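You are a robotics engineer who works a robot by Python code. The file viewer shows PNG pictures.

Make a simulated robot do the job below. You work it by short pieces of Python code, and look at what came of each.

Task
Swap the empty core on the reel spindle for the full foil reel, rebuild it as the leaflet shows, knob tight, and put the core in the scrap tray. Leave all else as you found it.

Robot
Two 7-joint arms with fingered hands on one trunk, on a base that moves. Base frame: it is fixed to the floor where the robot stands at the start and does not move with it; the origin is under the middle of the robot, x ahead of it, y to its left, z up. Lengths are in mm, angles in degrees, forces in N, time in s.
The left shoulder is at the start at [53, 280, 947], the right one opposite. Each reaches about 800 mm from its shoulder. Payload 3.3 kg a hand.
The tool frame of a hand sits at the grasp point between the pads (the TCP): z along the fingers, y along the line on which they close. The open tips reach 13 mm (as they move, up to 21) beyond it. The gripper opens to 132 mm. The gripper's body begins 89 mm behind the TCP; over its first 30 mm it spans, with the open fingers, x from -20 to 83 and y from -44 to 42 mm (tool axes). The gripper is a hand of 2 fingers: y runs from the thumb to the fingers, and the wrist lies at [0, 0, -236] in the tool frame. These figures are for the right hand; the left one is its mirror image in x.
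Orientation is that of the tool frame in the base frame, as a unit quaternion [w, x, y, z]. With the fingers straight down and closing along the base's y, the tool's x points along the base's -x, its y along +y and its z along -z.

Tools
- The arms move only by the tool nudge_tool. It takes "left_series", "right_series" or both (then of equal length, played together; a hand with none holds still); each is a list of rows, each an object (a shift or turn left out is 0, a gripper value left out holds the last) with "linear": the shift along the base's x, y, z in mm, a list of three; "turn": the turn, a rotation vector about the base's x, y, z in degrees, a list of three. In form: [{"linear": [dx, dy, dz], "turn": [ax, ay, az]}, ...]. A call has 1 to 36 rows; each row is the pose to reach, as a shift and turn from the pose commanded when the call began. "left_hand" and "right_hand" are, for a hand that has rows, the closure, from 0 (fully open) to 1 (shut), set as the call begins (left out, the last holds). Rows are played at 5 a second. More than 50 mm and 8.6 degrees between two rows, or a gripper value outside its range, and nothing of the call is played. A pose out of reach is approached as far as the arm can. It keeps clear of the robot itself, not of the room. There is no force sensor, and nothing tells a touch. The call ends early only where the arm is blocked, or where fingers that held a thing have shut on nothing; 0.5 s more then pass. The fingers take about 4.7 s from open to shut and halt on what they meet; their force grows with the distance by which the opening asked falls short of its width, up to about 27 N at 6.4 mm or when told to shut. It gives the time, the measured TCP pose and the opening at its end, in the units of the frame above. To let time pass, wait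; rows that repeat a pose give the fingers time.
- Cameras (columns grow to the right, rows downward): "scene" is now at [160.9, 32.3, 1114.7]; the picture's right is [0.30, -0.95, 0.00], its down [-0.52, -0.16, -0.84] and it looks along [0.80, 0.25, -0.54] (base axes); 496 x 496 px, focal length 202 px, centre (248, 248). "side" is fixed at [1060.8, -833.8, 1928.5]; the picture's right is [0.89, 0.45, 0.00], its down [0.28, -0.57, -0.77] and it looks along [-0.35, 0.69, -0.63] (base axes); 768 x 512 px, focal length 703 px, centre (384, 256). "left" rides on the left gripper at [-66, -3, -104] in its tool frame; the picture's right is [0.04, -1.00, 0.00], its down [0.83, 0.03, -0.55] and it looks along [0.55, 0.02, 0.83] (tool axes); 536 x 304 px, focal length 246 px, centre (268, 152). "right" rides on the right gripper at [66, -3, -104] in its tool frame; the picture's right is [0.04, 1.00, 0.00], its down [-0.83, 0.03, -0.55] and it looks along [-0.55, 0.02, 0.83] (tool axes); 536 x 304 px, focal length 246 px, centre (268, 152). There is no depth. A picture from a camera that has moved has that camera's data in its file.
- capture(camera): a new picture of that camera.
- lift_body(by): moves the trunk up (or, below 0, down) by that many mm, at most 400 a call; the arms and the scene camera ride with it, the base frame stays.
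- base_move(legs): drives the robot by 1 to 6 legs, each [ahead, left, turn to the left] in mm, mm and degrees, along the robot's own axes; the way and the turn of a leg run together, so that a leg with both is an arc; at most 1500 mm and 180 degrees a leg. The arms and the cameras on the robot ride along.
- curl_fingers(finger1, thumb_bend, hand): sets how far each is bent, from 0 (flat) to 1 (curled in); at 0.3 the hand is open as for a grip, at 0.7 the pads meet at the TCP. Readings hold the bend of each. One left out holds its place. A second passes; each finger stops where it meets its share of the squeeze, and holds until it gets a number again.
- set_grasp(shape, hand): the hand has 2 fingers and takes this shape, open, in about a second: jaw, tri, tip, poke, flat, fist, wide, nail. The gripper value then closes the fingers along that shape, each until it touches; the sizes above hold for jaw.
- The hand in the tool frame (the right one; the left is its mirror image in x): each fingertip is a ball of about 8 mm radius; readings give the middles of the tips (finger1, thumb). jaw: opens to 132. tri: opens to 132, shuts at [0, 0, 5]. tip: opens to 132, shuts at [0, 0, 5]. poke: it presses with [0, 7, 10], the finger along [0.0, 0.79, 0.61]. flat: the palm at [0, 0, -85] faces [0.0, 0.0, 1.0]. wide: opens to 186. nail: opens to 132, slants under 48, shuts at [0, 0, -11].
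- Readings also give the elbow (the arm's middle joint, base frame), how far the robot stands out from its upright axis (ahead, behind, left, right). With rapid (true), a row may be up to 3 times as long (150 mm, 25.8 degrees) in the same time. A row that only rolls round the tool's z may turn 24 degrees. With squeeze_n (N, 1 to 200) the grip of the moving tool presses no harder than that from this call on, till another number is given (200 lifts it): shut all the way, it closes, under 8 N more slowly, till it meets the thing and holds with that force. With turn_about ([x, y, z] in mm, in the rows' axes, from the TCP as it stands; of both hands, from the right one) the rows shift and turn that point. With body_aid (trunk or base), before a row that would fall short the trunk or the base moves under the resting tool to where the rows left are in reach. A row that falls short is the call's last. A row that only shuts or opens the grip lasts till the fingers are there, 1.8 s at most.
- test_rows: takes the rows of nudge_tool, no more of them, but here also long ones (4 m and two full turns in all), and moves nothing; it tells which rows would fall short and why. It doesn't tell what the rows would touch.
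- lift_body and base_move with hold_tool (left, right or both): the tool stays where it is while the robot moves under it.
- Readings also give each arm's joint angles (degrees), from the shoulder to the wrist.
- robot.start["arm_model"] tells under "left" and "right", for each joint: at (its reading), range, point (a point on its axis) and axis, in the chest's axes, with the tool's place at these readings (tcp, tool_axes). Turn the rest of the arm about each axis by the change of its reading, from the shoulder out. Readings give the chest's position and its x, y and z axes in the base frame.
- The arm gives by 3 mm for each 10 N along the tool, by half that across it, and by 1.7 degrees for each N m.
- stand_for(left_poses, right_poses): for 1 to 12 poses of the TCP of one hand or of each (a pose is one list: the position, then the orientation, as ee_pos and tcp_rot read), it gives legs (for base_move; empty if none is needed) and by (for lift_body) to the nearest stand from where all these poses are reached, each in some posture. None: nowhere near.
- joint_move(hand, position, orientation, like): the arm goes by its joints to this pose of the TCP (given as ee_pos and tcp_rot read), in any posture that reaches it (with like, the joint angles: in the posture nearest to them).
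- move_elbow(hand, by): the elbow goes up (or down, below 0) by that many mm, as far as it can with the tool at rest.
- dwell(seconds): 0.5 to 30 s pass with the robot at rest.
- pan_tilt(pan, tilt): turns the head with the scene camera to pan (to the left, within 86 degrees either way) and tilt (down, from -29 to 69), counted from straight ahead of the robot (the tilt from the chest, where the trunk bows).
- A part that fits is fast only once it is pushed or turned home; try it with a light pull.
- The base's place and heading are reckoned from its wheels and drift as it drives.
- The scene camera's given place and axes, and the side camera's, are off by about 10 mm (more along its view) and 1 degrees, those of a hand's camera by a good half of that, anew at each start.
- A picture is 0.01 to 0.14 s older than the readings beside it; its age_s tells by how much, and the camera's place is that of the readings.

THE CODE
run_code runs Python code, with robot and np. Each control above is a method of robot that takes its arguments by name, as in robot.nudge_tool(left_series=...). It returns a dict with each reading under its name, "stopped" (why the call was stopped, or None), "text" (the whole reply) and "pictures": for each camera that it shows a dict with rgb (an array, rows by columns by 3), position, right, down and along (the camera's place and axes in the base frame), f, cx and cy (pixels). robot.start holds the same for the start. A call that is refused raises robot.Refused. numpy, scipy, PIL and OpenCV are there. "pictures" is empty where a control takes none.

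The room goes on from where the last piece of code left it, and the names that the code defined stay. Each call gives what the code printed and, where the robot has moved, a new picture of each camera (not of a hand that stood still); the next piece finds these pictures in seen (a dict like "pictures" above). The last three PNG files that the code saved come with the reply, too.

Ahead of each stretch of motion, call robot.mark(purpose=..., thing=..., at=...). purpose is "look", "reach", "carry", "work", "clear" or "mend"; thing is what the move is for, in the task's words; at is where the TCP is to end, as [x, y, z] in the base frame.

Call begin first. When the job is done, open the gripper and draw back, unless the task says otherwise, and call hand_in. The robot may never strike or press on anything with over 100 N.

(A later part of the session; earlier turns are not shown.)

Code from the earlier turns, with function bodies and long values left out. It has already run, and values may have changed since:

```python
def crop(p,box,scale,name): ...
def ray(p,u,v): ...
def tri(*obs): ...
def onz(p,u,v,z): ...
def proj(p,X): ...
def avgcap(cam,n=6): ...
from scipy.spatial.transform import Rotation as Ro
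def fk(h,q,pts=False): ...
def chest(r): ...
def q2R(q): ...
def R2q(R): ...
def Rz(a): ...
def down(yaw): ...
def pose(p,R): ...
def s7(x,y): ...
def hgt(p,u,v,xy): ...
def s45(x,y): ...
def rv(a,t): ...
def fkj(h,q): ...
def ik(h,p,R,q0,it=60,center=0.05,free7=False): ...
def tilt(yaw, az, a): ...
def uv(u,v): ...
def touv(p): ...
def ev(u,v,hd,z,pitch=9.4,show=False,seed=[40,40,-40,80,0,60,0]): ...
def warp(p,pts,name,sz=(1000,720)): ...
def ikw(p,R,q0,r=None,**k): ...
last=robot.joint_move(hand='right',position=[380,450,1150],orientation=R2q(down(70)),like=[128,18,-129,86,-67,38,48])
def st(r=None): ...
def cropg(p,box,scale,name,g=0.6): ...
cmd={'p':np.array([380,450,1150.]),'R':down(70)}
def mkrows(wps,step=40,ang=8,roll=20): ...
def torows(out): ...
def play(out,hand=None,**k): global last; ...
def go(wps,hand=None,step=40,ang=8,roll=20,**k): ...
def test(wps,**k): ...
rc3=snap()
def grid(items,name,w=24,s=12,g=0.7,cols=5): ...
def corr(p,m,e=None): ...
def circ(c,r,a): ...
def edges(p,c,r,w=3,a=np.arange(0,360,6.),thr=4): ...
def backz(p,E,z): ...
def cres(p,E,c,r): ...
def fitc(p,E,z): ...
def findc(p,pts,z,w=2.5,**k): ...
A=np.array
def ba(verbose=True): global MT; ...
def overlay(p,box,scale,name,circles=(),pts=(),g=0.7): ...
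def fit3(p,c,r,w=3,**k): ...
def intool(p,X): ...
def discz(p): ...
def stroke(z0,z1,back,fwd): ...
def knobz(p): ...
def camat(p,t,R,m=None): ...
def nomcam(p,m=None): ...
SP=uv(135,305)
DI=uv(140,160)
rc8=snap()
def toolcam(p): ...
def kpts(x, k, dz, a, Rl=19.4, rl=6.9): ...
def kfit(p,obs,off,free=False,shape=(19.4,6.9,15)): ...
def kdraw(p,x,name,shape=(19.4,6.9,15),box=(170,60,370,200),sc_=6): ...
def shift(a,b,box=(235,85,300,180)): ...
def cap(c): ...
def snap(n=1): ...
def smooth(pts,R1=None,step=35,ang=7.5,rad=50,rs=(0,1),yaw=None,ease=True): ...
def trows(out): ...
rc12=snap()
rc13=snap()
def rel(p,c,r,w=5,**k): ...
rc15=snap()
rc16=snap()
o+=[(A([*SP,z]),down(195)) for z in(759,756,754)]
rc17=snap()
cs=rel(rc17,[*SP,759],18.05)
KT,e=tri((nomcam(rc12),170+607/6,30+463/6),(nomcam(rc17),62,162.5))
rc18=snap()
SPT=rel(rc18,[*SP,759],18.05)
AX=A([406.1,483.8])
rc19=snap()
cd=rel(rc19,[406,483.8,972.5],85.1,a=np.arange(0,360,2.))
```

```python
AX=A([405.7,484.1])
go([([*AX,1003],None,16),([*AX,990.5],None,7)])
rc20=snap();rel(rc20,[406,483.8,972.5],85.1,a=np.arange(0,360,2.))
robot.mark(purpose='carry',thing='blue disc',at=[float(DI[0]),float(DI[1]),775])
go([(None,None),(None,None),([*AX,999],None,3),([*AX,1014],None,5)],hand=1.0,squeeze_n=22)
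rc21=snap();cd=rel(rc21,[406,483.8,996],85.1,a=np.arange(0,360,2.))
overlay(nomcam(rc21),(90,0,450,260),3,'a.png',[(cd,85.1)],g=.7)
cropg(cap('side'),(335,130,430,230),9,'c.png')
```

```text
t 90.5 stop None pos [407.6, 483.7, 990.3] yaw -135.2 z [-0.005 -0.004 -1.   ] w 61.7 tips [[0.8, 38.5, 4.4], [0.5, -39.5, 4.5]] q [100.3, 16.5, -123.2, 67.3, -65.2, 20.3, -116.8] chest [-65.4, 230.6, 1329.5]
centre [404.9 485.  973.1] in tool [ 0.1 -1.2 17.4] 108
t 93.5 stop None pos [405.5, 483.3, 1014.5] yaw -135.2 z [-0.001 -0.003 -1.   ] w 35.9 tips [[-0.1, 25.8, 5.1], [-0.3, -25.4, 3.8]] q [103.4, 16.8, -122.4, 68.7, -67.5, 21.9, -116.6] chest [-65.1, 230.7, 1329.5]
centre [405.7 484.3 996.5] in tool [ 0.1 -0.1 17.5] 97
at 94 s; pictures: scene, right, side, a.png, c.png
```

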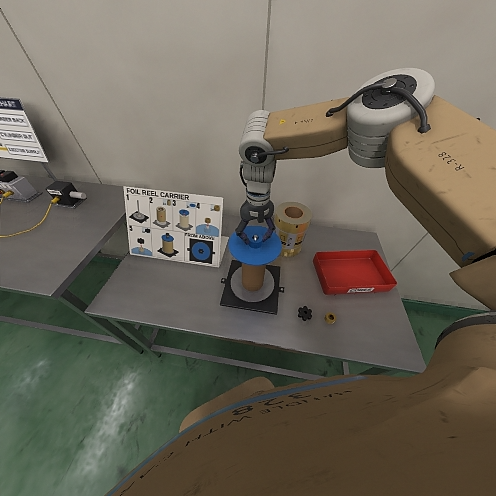

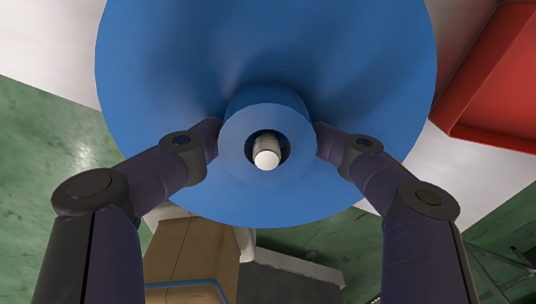

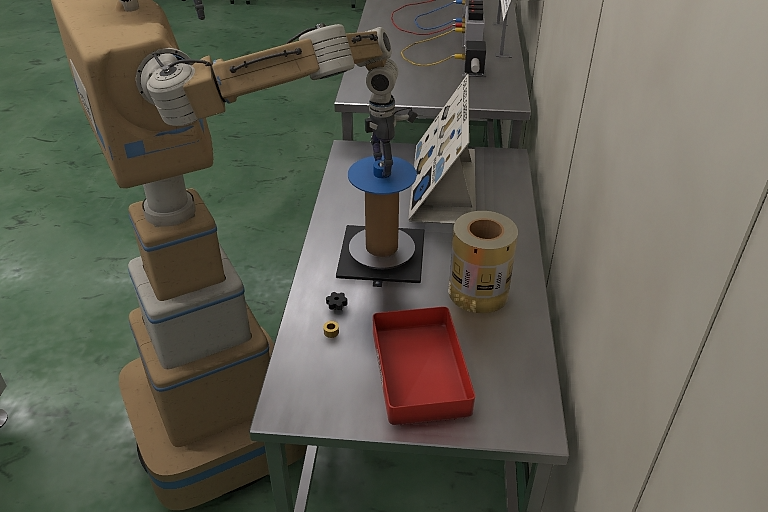

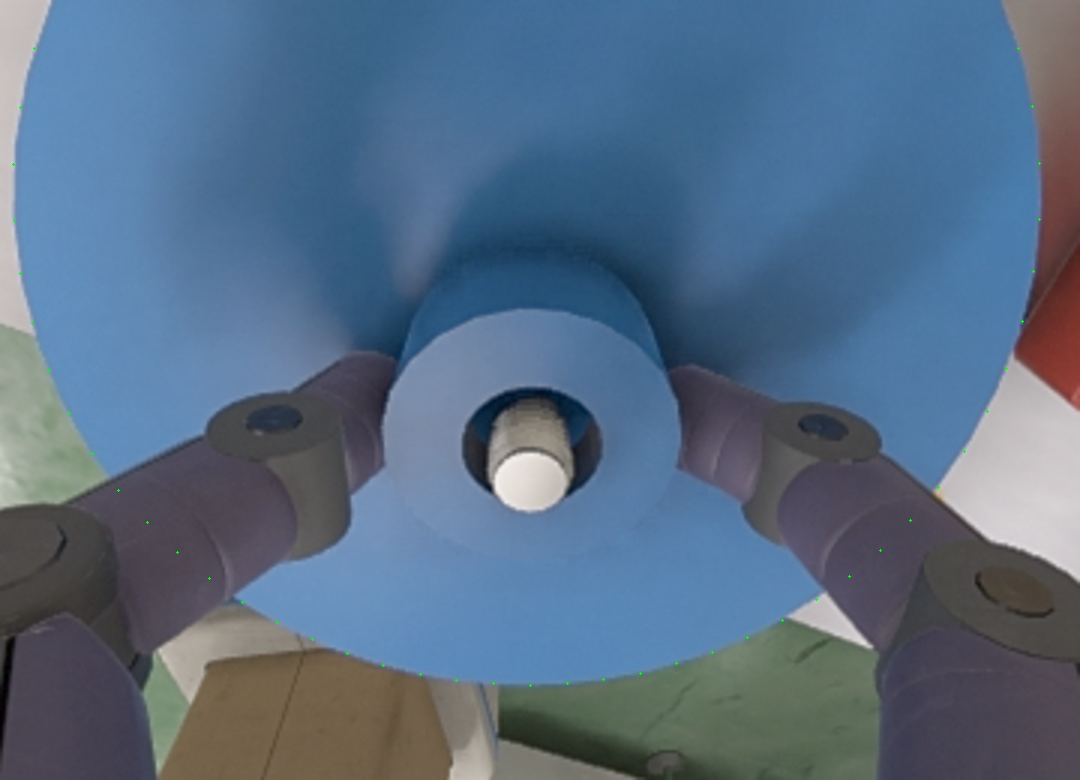

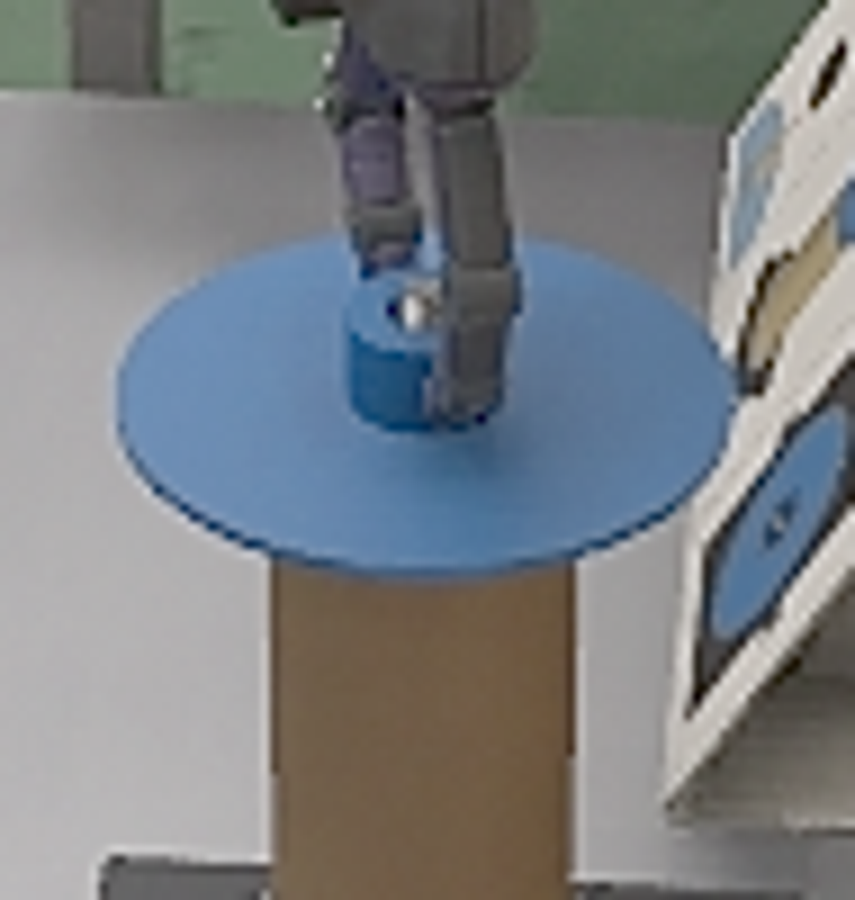

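```python
go([([*AX,1050],None,7.5),([*AX,1102],None,14)])
rc22=snap();cd=rel(rc22,[406,483.8,1084],85.1,a=np.arange(0,360,2.))
overlay(nomcam(rc22),(200,80,340,200),7,'a.png',[(cd,85.1)],g=.6)
cropg(cap('side'),(335,110,430,210),9,'c.png')
cropg(cap('scene'),(210,180,310,290),9,'b.png')
o=smooth([[440,200,1102],[*DI,950],[*DI,800]],down(185),step=42,rad=[70,70]);trows(o)
```

```text
t 96.5 stop None pos [405.1, 484.6, 1101.7] yaw -135.2 z [-0.001 -0.003 -1.   ] w 35.9 tips [[-0.1, 25.8, 5.1], [-0.3, -25.4, 3.8]] q [115.4, 15.6, -124.8, 70.0, -72.4, 32.0, -117.3] chest [-65.3, 230.8, 1329.6]
centre [ 405.8  484.4 1084.5] in tool [ 0.3 -0.1 17.5] 98
18 right hand would fall short: row 9, 10, 11, 12, 13, 14, 15, 16 (row 9: joint 3, 5 at its end (1 is at the shoulder); short by 24.0 mm and 1.0 degrees; another posture of the arm reaches the last pose; with body_aid the robot looks for a place from which the rows are in reach)
right fingertips at the last pose, as now bent (base frame): [[492.0, 11.0, 795.0], [487.0, 62.0, 796.0]]
at 97 s; pictures: scene, right, side, a.png, c.png, b.png
```

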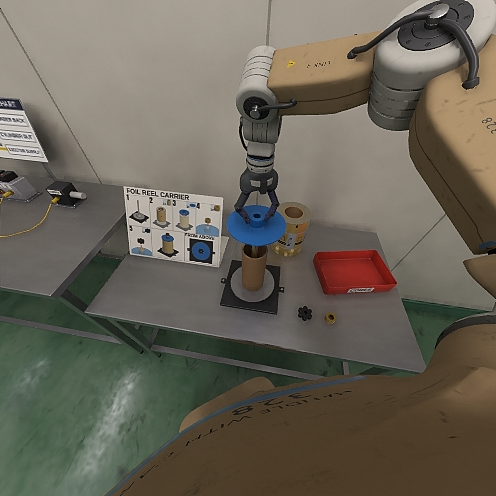

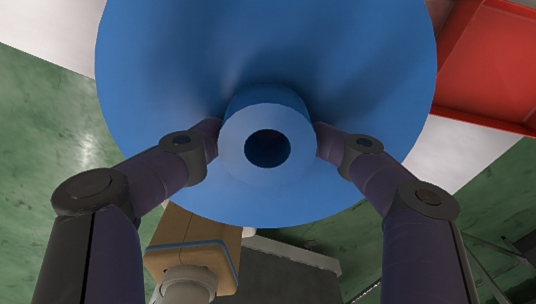

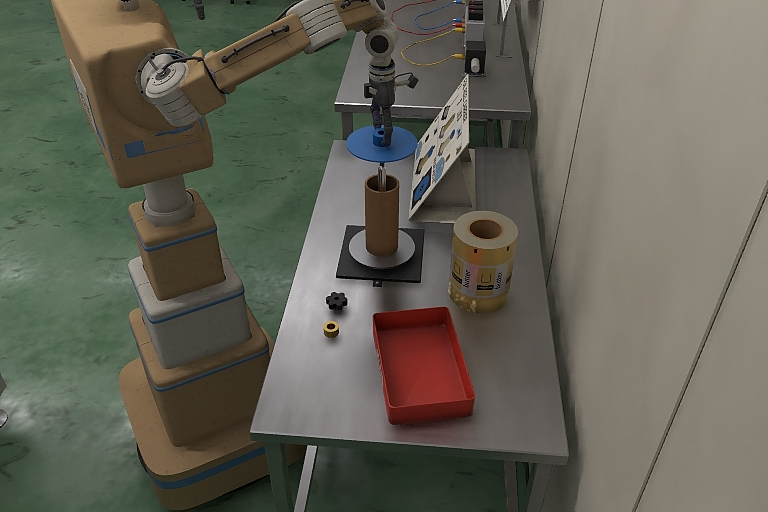

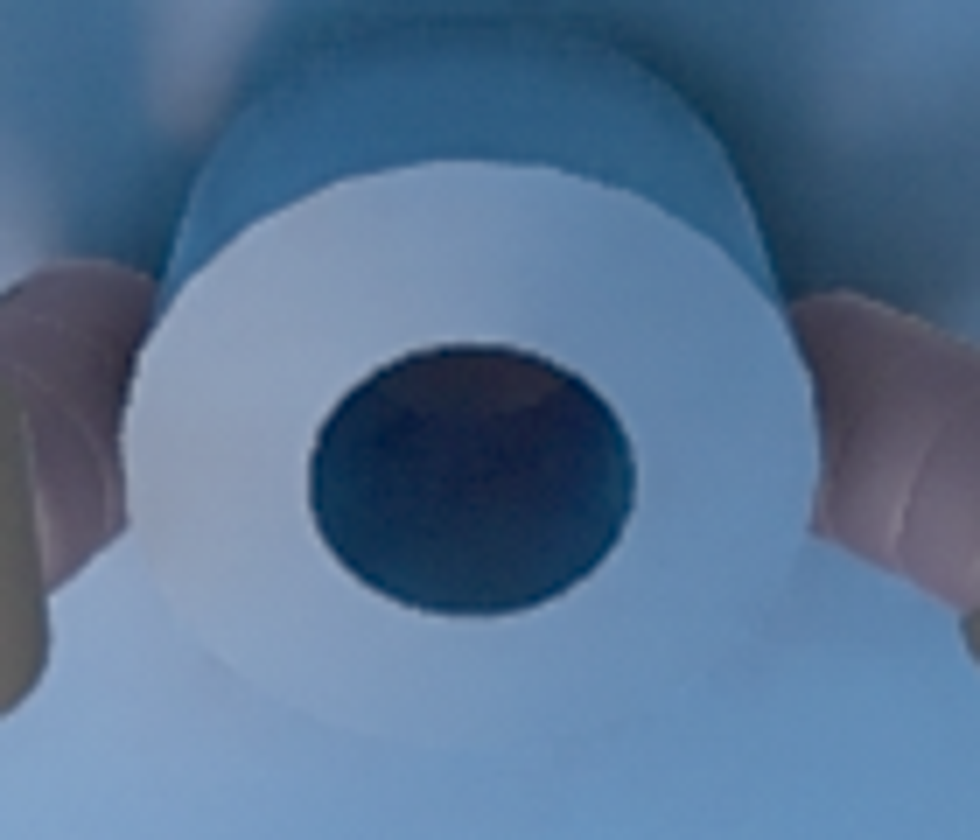

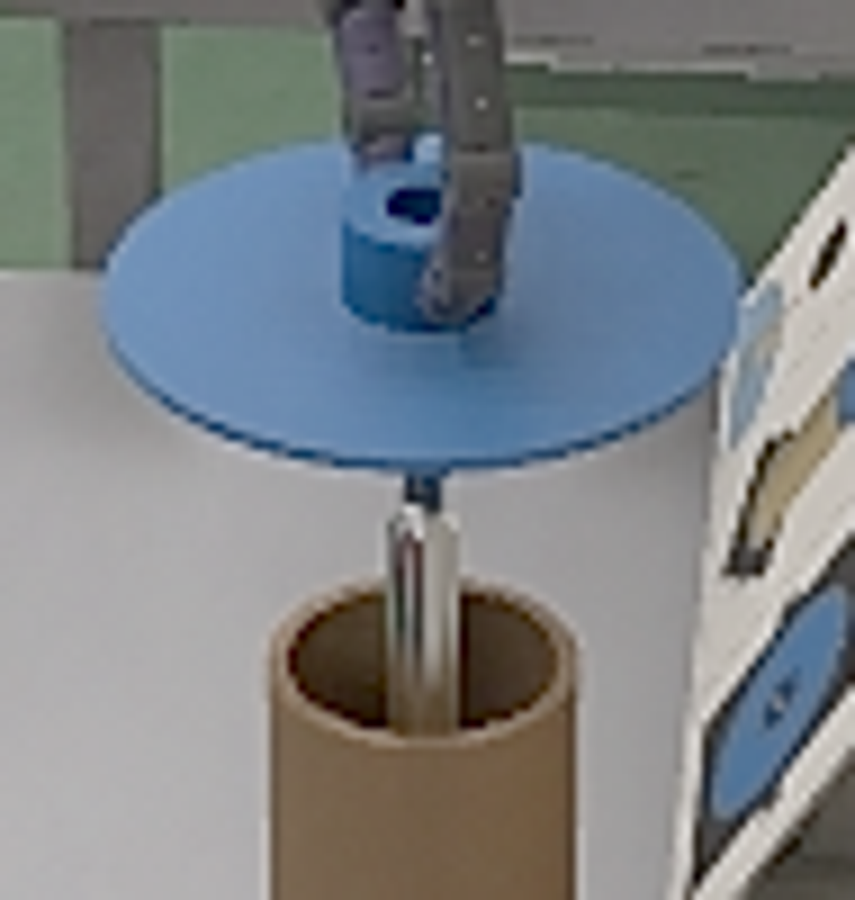

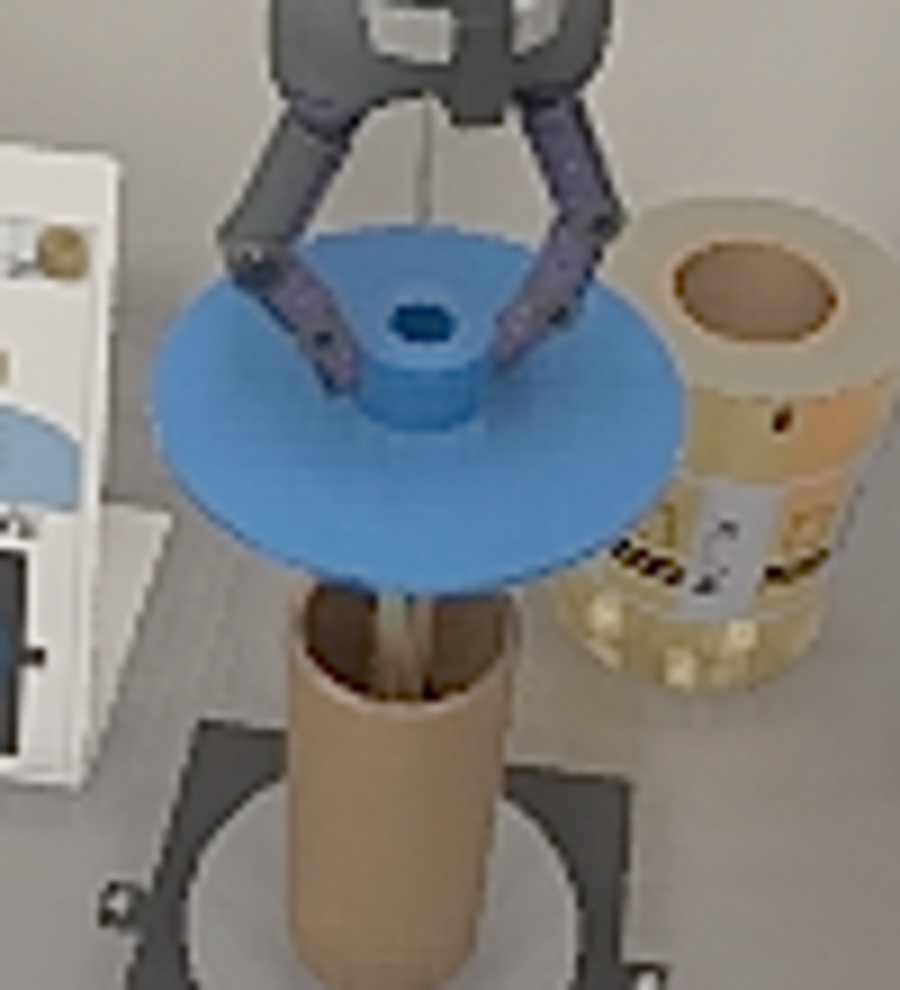

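```python
for pts in ([[410,290,1102],[440,180,860],[*DI,825],[*DI,800]],[[430,300,1102],[470,200,850],[*DI,825],[*DI,800]],[[520,300,1102],[540,100,900],[*DI,825],[*DI,800]],[[470,300,1102],[500,130,870],[*DI,825],[*DI,800]]):
    o=smooth(pts,down(185),step=42,rad=[70,70,20]);trows(o)
```

```text
17 every row is in reach
right fingertips at the last pose, as now bent (base frame): [[492.0, 11.0, 795.0], [487.0, 62.0, 796.0]]
17 every row is in reach
right fingertips at the last pose, as now bent (base frame): [[492.0, 11.0, 795.0], [487.0, 62.0, 796.0]]
17 every row is in reach
right fingertips at the last pose, as now bent (base frame): [[492.0, 11.0, 795.0], [487.0, 62.0, 796.0]]
17 every row is in reach
right fingertips at the last pose, as now bent (base frame): [[492.0, 11.0, 795.0], [487.0, 62.0, 796.0]]
at 97 s; pictures: scene, side
```

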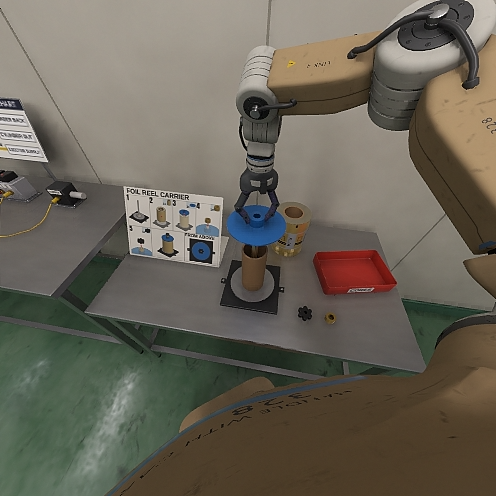

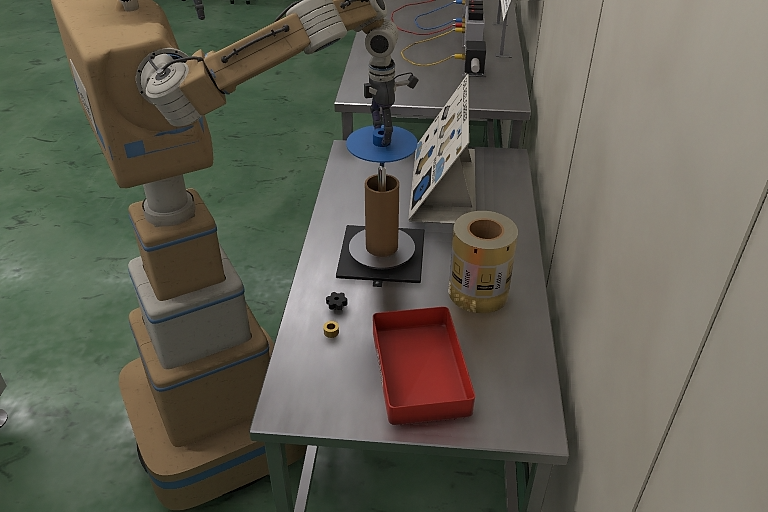

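```python
robot.mark(purpose='carry',thing='blue disc',at=[float(DI[0]),float(DI[1]),770])
play(smooth([[470,300,1102],[500,130,880],[*DI,830],[*DI,786]],down(185),step=42,rad=[70,70,20]))
for z in(779,772,765,759):
    go([([*DI,z],None,3.6)])
    if last['stopped'] or last['right_ee_pos'][2]-z>1.8:break
rc23=snap();cd=rel(rc23,[*DI,z-17.5],85.1,a=np.arange(0,360,2.))
cropg(cap('side'),(270,310,400,430),8,'c.png')
```

```text
t 100.4 stop None pos [488.8, 35.1, 788.6] yaw -175.0 z [-0.004  0.002 -1.   ] w 35.9 tips [[-0.1, 25.8, 5.1], [-0.3, -25.4, 3.8]] q [56.2, 80.4, -121.4, 87.6, -24.9, -3.1, -122.5] chest [-66.0, 228.6, 1330.3]
t 101.0 stop None pos [488.6, 35.1, 785.9] yaw -175.0 z [ 0.    -0.002 -1.   ] w 37.2 tips [[0.3, 25.7, 4.0], [-0.7, -24.4, 4.1]] q [55.6, 79.8, -121.4, 86.8, -24.4, -2.9, -122.3] chest [-68.2, 229.2, 1330.2]
centre [489.8  36.5 763.5] in tool [ 0.3  0.8 15.5] 110
at 101 s; pictures: scene, right, side, c.png
```

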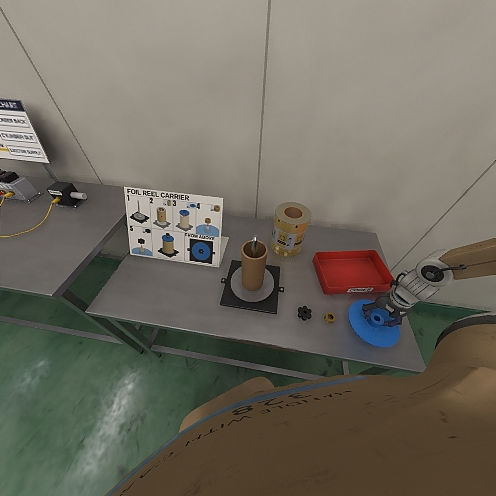

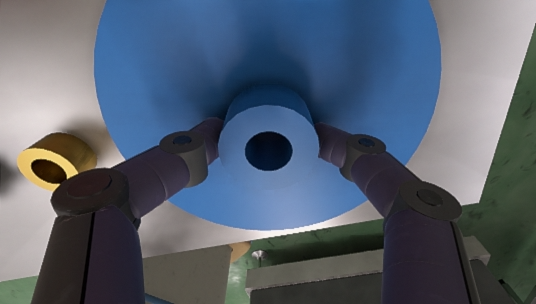

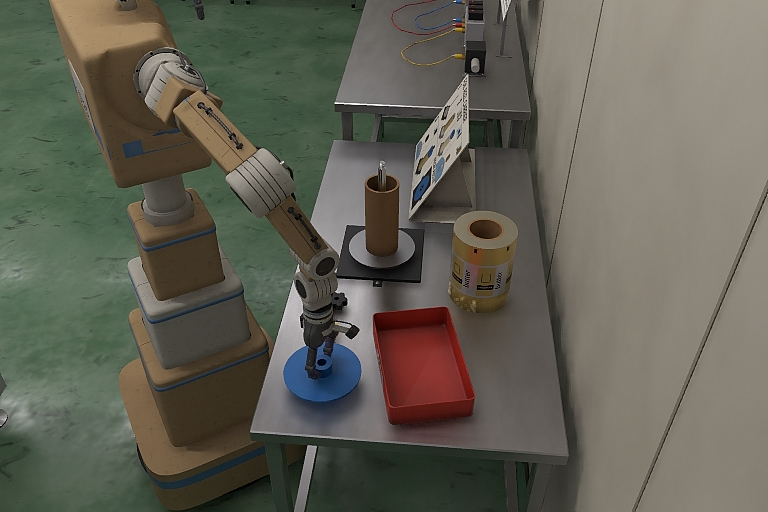

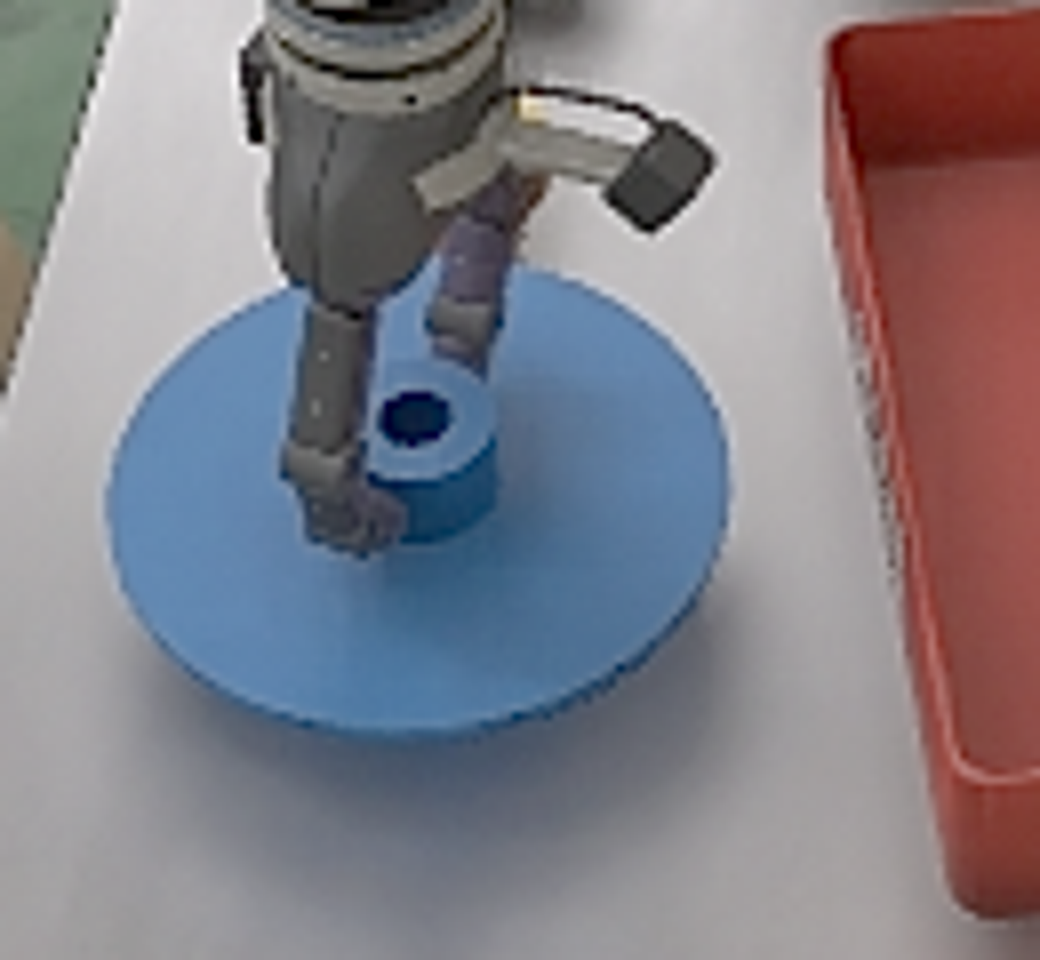

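```python
robot.mark(purpose='clear',thing='blue disc',at=[float(DI[0]),float(DI[1]),828])
go([([*DI,786],None,7)])
go([(None,None),([*DI,828],None,14)],hand=0.52)
rc24=snap();DIT=rel(rc24,[*DI,769],85.1,a=np.arange(0,360,2.))
# tray rim corners from hand pictures
for p,px in((rc13,[(415,107),(430,122),(508,3)]),(rc3,[(209.5,168),(205.5,186),(134,240),(143,117)]),(rc8,[(311,168),(388,133),(409,160),(352,255)])):
    print([onz(nomcam(p),*x,795) for x in px])
def sim(wps,q0=None,dz=0,show=True):
    q=A(q0 if q0 is not None else last['right_joint angles'],float);cc,Cc=chest(last);cc=cc+[0,0,dz];x,T,_,_=fkj('right',q);p,R=cc+Cc@x,Ro.from_matrix(Cc@T).as_matrix()
    for p1,R1 in wps:
        p1=A(p1,float);v=Ro.from_matrix(R1@R.T).as_rotvec();n=int(max(np.linalg.norm(p1-p)/30,np.linalg.norm(v)/0.12))+1;we,wm=0,99
        for i in range(1,n+1):
            q,e,m=ik('right',Cc.T@(p+(p1-p)*i/n-cc),Cc.T@Ro.from_rotvec(v*i/n).as_matrix()@R,q,it=22,center=0.02,free7=True);we=max(we,e);wm=min(wm,m)
        p,R=p1,R1
        if show:print(p1.round(),q.round(),'err',round(we,1),'margin',round(wm),'elbow',(cc+Cc@fkj('right',q)[2][3]).round())
    return q
TC=A([667,158.]);RE=A([692.5,459.4])
def dirv(a): return A([np.cos(np.radians(a)),np.sin(np.radians(a)),0])
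for Az,al in((60,65),(40,65)):
    print(Az,al);Rg=tilt(Az+180,Az,al);Rt=Ro.from_rotvec(dirv(-57)*np.radians(12)).as_matrix()@tilt(123,-57,al-90);pt=np.r_[TC,785]+15*dirv(-57)
    Rr=tilt(205,25,35);Rs=tilt(230,50,35)
    sim([(np.r_[AX,898]-110*Rg[:,2],Rg),([*AX,898],Rg),([*AX,1175],Rg),([560,280,1050],tilt(180,0,30)),(pt+[0,0,80],Rt),(pt,Rt),(pt+[0,0,150],Rt),([*RE,1000],Rr),([*RE,920],Rr),([*RE,1000],Rr),([*AX,1225],Rs),([*AX,945],Rs)],dz=-100)
```

```text
t 101.7 stop None pos [489.1, 35.8, 787.0] yaw -175.0 z [-0.002 -0.    -1.   ] w 36.6 tips [[0.3, 25.7, 4.0], [-0.7, -24.4, 4.1]] q [55.9, 80.3, -121.2, 87.5, -24.9, -3.1, -122.5] chest [-65.2, 227.6, 1329.7]
t 104.3 stop None pos [488.9, 37.5, 827.5] yaw -174.8 z [-0.002 -0.    -1.   ] w 63.6 tips [[-0.2, 40.3, 5.3], [-0.6, -40.0, 4.0]] q [61.6, 87.9, -117.1, 95.5, -34.5, -5.5, -124.6] chest [-64.6, 227.3, 1329.6]
centre [489.9  34.9 770.8] in tool [ 0.3  2.4 57.2] 107
[array([518.5, 254. , 795. ]), array([525.7, 211.7, 795. ]), array([666.1, 311.3, 795. ])]
[array([628.6, 332.5, 795. ]), array([674. , 312.6, 795. ]), array([827.4,  90.5, 795. ]), array([506.1, 245.1, 795. ])]
[array([509. , 255.9, 795. ]), array([634.1, 341.8, 795. ]), array([694.3, 285.9, 795. ]), array([661.1, -21.2, 795. ])]
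60 65
[356. 398. 944.] [ -26.    7.  -10.  142.   10.  -50. -273.] err 1.6 margin 0 elbow [143. -20. 957.]
[406. 484. 898.] [  -7.   11.  -15.  117.   10.  -44. -263.] err 0.0 margin 8 elbow [215.  49. 941.]
[ 406.  484. 1175.] [  38.    9.  -15.  138.   15. -109. -269.] err 0.0 margin 5 elbow [ 322.  223. 1018.]
[ 560.  280. 1050.] [ -48.  104.   12.  144.   84. -113. -217.] err 136.6 margin 0 elbow [ 452.  -14. 1260.]
[675. 145. 865.] [ -34.  -20.   40.  126.   32. -113. -250.] err 503.1 margin 0 elbow [ 31.  13. 986.]
[675. 145. 785.] [  45.   49.   66.    7.   -0.  -78. -230.] err 4.4 margin 5 elbow [ 446.   53. 1116.]
[675. 145. 935.] [  54.   56.   71.   16.  -67. -104. -165.] err 0.0 margin 0 elbow [ 456.   35. 1153.]
[ 692.  459. 1000.] [  61.   26.   -4.   54.  -46.  -79. -207.] err 0.1 margin 0 elbow [ 419.  210. 1124.]
[692. 459. 920.] [  54.   28.  -13.   51.  -35.  -67. -209.] err 0.0 margin 40 elbow [ 412.  195. 1096.]
[ 692.  459. 1000.] [  60.   26.   -4.   55.  -45.  -79. -209.] err 0.0 margin 36 elbow [ 417.  210. 1122.]
[ 406.  484. 1225.] [ 129.  -23.  147.  144.  -84. -115. -329.] err 404.3 margin 0 elbow [ 225.  326. 1383.]
[406. 484. 945.] [  98.  -23.  147.  144.  -84.  -78. -334.] err 271.6 margin 0 elbow [ 251.  365. 1243.]
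40 65
[329. 420. 944.] [ 103.   14. -137.  131.  -84.  -63.  -39.] err 104.7 margin 0 elbow [ 381.  287. 1273.]
[406. 484. 898.] [  93.   -5. -147.  104.  -84.  -58.  -30.] err 87.9 margin 0 elbow [ 308.  344. 1218.]
[ 406.  484. 1175.] [ 148.    5. -132.  132.  -73.  -24.  -46.] err 21.4 margin 0 elbow [ 277.  222. 1466.]
[ 560.  280. 1050.] [ 139.   49. -139.  115.  -81.   -4.  -69.] err 0.0 margin 3 elbow [ 433.   90. 1371.]
[675. 145. 865.] [  81.   66. -125.   28.  -45.   60.  -85.] err 0.0 margin 4 elbow [ 465.   47. 1190.]
[675. 145. 785.] [  54.   59. -121.   15.   -0.   66.  -50.] err 4.2 margin 13 elbow [ 445.   55. 1115.]
[675. 145. 935.] [ 104.   68. -139.   34.  -59.   59.  -91.] err 0.0 margin 8 elbow [ 467.   39. 1238.]
[ 692.  459. 1000.] [ 104.   33. -120.   50.  -56.   -3. -130.] err 0.0 margin 14 elbow [ 435.  212. 1275.]
[692. 459. 920.] [  92.   33. -116.   45.  -49.   -8. -132.] err 0.0 margin 28 elbow [ 436.  218. 1223.]
[ 692.  459. 1000.] [ 101.   34. -112.   48.  -59.   -8. -135.] err 0.0 margin 25 elbow [ 438.  210. 1266.]
[ 406.  484. 1225.] [ 149.   25. -119.  101.  -72.   17. -103.] err 0.0 margin 10 elbow [ 348.  153. 1456.]
[406. 484. 945.] [ 110.   28. -125.  114.  -59.  -29.  -92.] err 0.0 margin 15 elbow [ 418.  231. 1304.]
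at 104 s; pictures: scene, right, side
```

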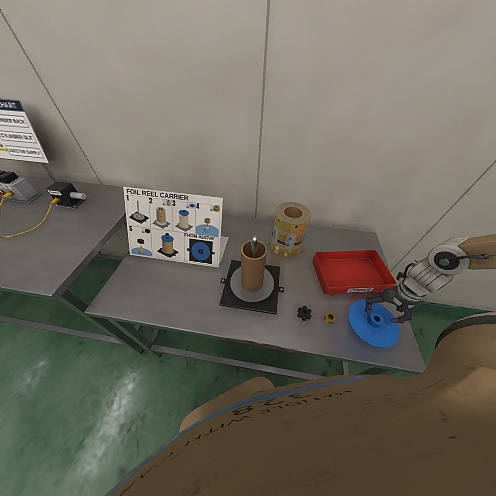

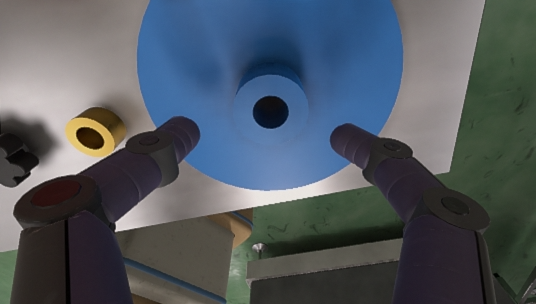

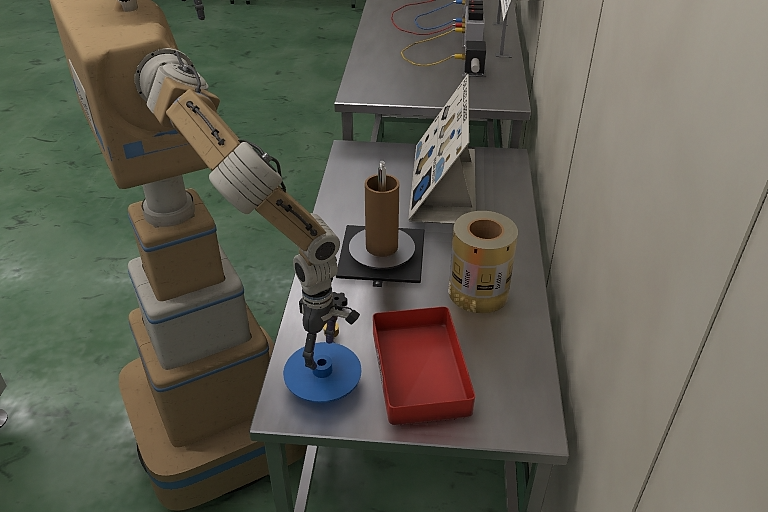

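```python
for Az,al,dz in((105,70,0),(120,65,0),(90,70,0)):
    print(Az,al);Rg=tilt(Az+180,Az,al);Rt=Ro.from_rotvec(dirv(-57)*np.radians(8)).as_matrix()@tilt(303,123,al-90);pt=np.r_[TC,785]+35*dirv(123)
    Rr=tilt(215,35,35);Rs=tilt(230,50,35)
    sim([([500,200,900],tilt(225,80,30)),(np.r_[AX,898]-110*Rg[:,2],Rg),([*AX,898],Rg),([*AX,1175],Rg),([560,280,1080],tilt(295,115,30)),(pt+[0,0,80],Rt),(pt,Rt),(pt+[0,0,150],Rt),([*RE,1000],Rr),([*RE,920],Rr),([*RE,1000],Rr),([*AX,1225],Rs),([*AX,945],Rs)],dz=dz)
```

```text
105 70
[500. 200. 900.] [  55.   92. -103.  107.  -14.   -3. -164.] err 0.0 margin 33 elbow [ 423.  -76. 1314.]
[432. 384. 936.] [  41.   67.  -99.   84.   25.   29. -208.] err 0.0 margin 36 elbow [ 439.    8. 1220.]
[406. 484. 898.] [  42.   49.  -94.   70.   19.   25. -208.] err 0.0 margin 50 elbow [ 421.   85. 1168.]
[ 406.  484. 1175.] [  72.   76.  -81.  115.  -16.    8. -191.] err 0.0 margin 29 elbow [ 458.    5. 1303.]
[ 560.  280. 1080.] [  98.   75.  -94.   74.  -77.   27. -236.] err 0.0 margin 7 elbow [ 461.   12. 1340.]
[648. 187. 865.] [  76.   51. -117.   57.  -58.   -9. -234.] err 0.0 margin 9 elbow [ 460.  124. 1266.]
[648. 187. 785.] [  59.   36. -116.   26.  -47.    2. -240.] err 0.0 margin 24 elbow [ 419.  170. 1190.]
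[648. 187. 935.] [  84.   58. -109.   67.  -71.  -15. -235.] err 0.0 margin 13 elbow [ 468.   94. 1301.]
[ 692.  459. 1000.] [  80.   39.  -89.   44.  -48.  -16. -159.] err 0.0 margin 13 elbow [ 446.  190. 1287.]
[692. 459. 920.] [  71.   29.  -92.   25.  -36.   -7. -164.] err 0.0 margin 23 elbow [ 416.  225. 1239.]
[ 692.  459. 1000.] [  80.   39.  -89.   44.  -48.  -16. -159.] err 0.0 margin 33 elbow [ 446.  190. 1286.]
[ 406.  484. 1225.] [ 134.   30. -114.  113.  -72.   -1.  -94.] err 0.0 margin 7 elbow [ 392.  178. 1503.]
[406. 484. 945.] [  90.   29. -122.  104.  -50.  -41. -105.] err 0.0 margin 15 elbow [ 426.  235. 1313.]
120 65
[500. 200. 900.] [  55.   92. -103.  107.  -14.   -3. -164.] err 0.0 margin 33 elbow [ 423.  -76. 1314.]
[456. 398. 944.] [  53.   62.  -97.   68.    0.   49. -216.] err 0.0 margin 37 elbow [ 450.   50. 1229.]
[406. 484. 898.] [  50.   45.  -94.   57.   -0.   43. -216.] err 0.0 margin 51 elbow [ 427.  120. 1182.]
[ 406.  484. 1175.] [  83.   69.  -84.   99.  -30.   29. -199.] err 0.0 margin 45 elbow [ 467.   43. 1314.]
[ 560.  280. 1080.] [ 106.   75. -105.   76.  -73.   29. -234.] err 0.0 margin 11 elbow [ 460.   10. 1349.]
[648. 187. 865.] [  76.   46. -121.   55.  -60.  -11. -230.] err 0.0 margin 12 elbow [ 455.  145. 1262.]
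[648. 187. 785.] [  57.   28. -125.   16.  -48.    7. -235.] err 0.0 margin 14 elbow [ 394.  197. 1170.]
[648. 187. 935.] [  81.   55. -106.   65.  -75.  -20. -232.] err 0.0 margin 9 elbow [ 466.  111. 1292.]
[ 692.  459. 1000.] [  80.   39.  -89.   44.  -48.  -16. -159.] err 0.0 margin 10 elbow [ 446.  190. 1286.]
[692. 459. 920.] [  71.   29.  -92.   25.  -36.   -8. -164.] err 0.0 margin 23 elbow [ 416.  225. 1239.]
[ 692.  459. 1000.] [  80.   39.  -89.   44.  -48.  -16. -160.] err 0.0 margin 33 elbow [ 446.  190. 1286.]
[ 406.  484. 1225.] [ 134.   30. -114.  113.  -72.   -1.  -94.] err 0.0 margin 7 elbow [ 392.  178. 1503.]
[406. 484. 945.] [  90.   29. -122.  104.  -50.  -41. -105.] err 0.0 margin 15 elbow [ 426.  235. 1313.]
90 70
[500. 200. 900.] [  55.   92. -103.  107.  -14.   -3. -164.] err 0.0 margin 33 elbow [ 423.  -76. 1314.]
[406. 381. 936.] [  34.   68. -102.  101.   38.    5. -212.] err 0.0 margin 32 elbow [ 431.   -7. 1214.]
[406. 484. 898.] [  37.   50.  -94.   82.   29.    3. -208.] err 0.0 margin 47 elbow [ 415.   69. 1159.]
[ 406.  484. 1175.] [  68.   76.  -78.  127.  -14.  -18. -184.] err 0.0 margin 17 elbow [4.570e+02 1.000e+00 1.297e+03]
[ 560.  280. 1080.] [  93.   75.  -87.   73.  -80.   25. -237.] err 0.0 margin 4 elbow [ 462.   13. 1335.]
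[648. 187. 865.] [  75.   51. -116.   57.  -58.  -10. -235.] err 0.0 margin 7 elbow [ 460.  122. 1265.]
[648. 187. 785.] [  59.   36. -115.   26.  -47.    1. -241.] err 0.0 margin 24 elbow [ 418.  170. 1189.]
[648. 187. 935.] [  84.   58. -108.   67.  -72.  -15. -235.] err 0.0 margin 12 elbow [ 468.   94. 1300.]
[ 692.  459. 1000.] [  80.   39.  -89.   44.  -48.  -16. -159.] err 0.0 margin 13 elbow [ 446.  190. 1287.]
[692. 459. 920.] [  71.   29.  -92.   25.  -36.   -7. -164.] err 0.0 margin 23 elbow [ 416.  225. 1239.]
[ 692.  459. 1000.] [  80.   39.  -89.   44.  -48.  -16. -160.] err 0.0 margin 33 elbow [ 446.  190. 1286.]
[ 406.  484. 1225.] [ 134.   30. -114.  113.  -72.   -1.  -94.] err 0.0 margin 7 elbow [ 392.  178. 1503.]
[406. 484. 945.] [  90.   29. -122.  104.  -50.  -41. -105.] err 0.0 margin 15 elbow [ 426.  235. 1313.]
at 104 s; pictures: none, as the robot has not moved
```

```python
AX=A([406.2,483.9])
Rg=tilt(105,105,70);pg=np.r_[AX,887]+3*Rg[:,2]*0
o=smooth([[485,90,890],pg-150*Rg[:,2]-[0,0,20],pg-3*Rg[:,2]],Rg,step=42,ang=8.4,rad=[50,60],rs=(0.03,0.85))
t=robot.test_rows(right_series=torows(o))['text'];print(len(o),t)
if t.startswith('every'):
    robot.mark(purpose='reach',thing='empty core',at=[float(x) for x in o[-1][0]])
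    play(o,hand=0.1)
    rc25=snap();overlay(nomcam(rc25),(0,0,536,304),2.4,'a.png',[([*AX,z],42.5) for z in(850,887,968)])
    cropg(cap('side'),(310,140,450,300),6,'c.png')
```

```text
17 every row is in reach
right fingertips at the last pose, as now bent (base frame): [[367.0, 475.0, 886.0], [445.0, 495.0, 887.0]]
t 108.2 stop None pos [405.7, 481.5, 886.5] yaw 104.8 z [-0.241  0.91  -0.338] w 118.2 tips [[0.2, 67.0, 5.3], [-0.3, -67.9, 6.0]] q [37.4, 47.9, -87.8, 67.5, 16.2, 27.4, -31.3] chest [-65.5, 228.2, 1328.2]
at 108 s; pictures: scene, right, side, a.png, c.png
```

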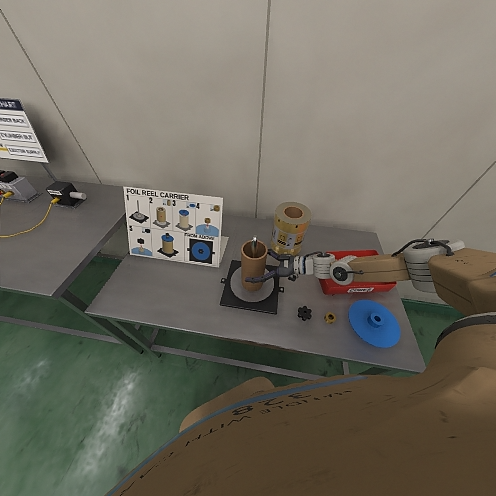

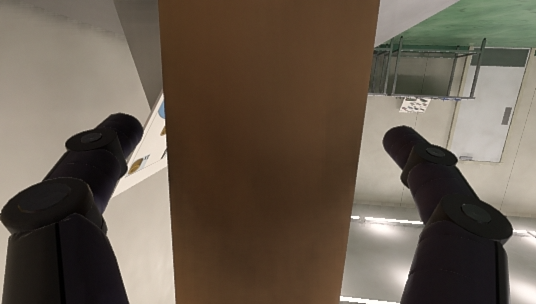

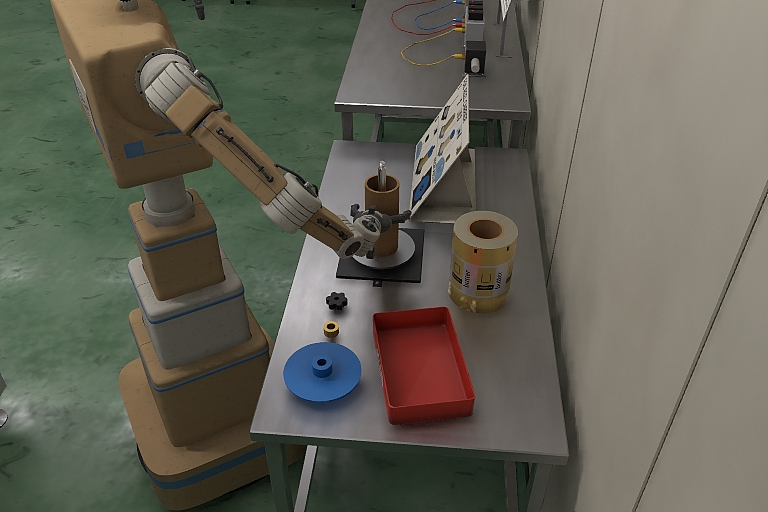

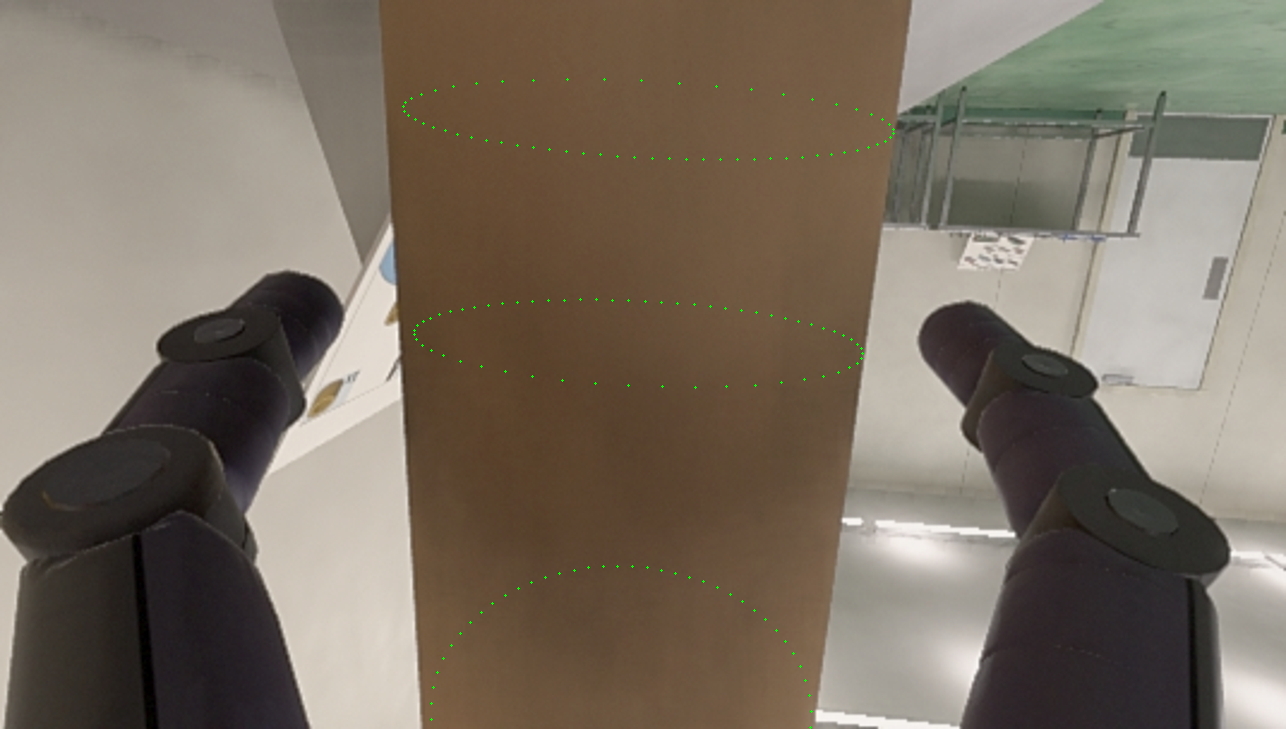

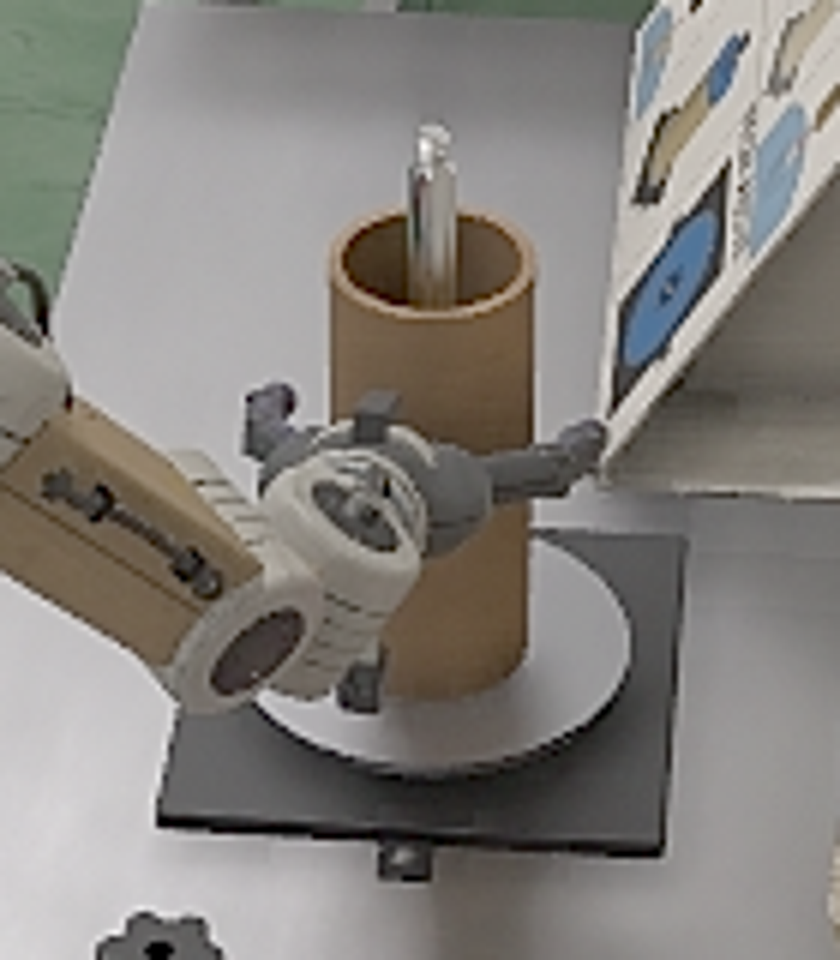

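```python
p0=cmd['p'].copy()
pt=np.r_[TC,786]+22*dirv(123)
robot.mark(purpose='carry',thing='empty core',at=[float(x) for x in pt])
test([(p0+[0,0,285],None)])
go([(None,None),(None,None),(p0+[0,0,10],None,5),(p0+[0,0,40],None,10)],hand=1.0,squeeze_n=22)
rc26=snap();cropg(cap('side'),(310,140,450,300),6,'b.png')
if not last['stopped'] and abs(last['right_ee_pos'][2]-cmd['p'][2])<3 and 70<last['right_width']<95:
    play(smooth([p0+[0,0,288]],step=32))
    rc27=snap();cropg(cap('side'),(310,70,450,300),4.5,'c.png')
```

```text
every row is in reach
right fingertips at the last pose, as now bent (base frame): [[341.0, 468.0, 1171.0], [471.0, 503.0, 1171.0]]
t 111.7 stop None pos [407.5, 481.9, 928.2] yaw 104.8 z [-0.241  0.908 -0.344] w 75.3 tips [[0.6, 46.4, 4.9], [0.4, -48.1, 5.1]] q [40.9, 54.8, -87.7, 79.6, 12.8, 21.8, -31.1] chest [-65.2, 228.2, 1328.2]
t 114.5 stop None pos [407.1, 480.2, 1176.0] yaw 105.0 z [-0.243  0.909 -0.339] w 75.3 tips [[0.6, 46.4, 4.9], [0.4, -48.1, 5.1]] q [68.6, 77.1, -75.5, 115.4, -17.5, 8.6, -11.0] chest [-65.0, 228.0, 1328.0]
at 115 s; pictures: scene, right, side, b.png, c.png
```

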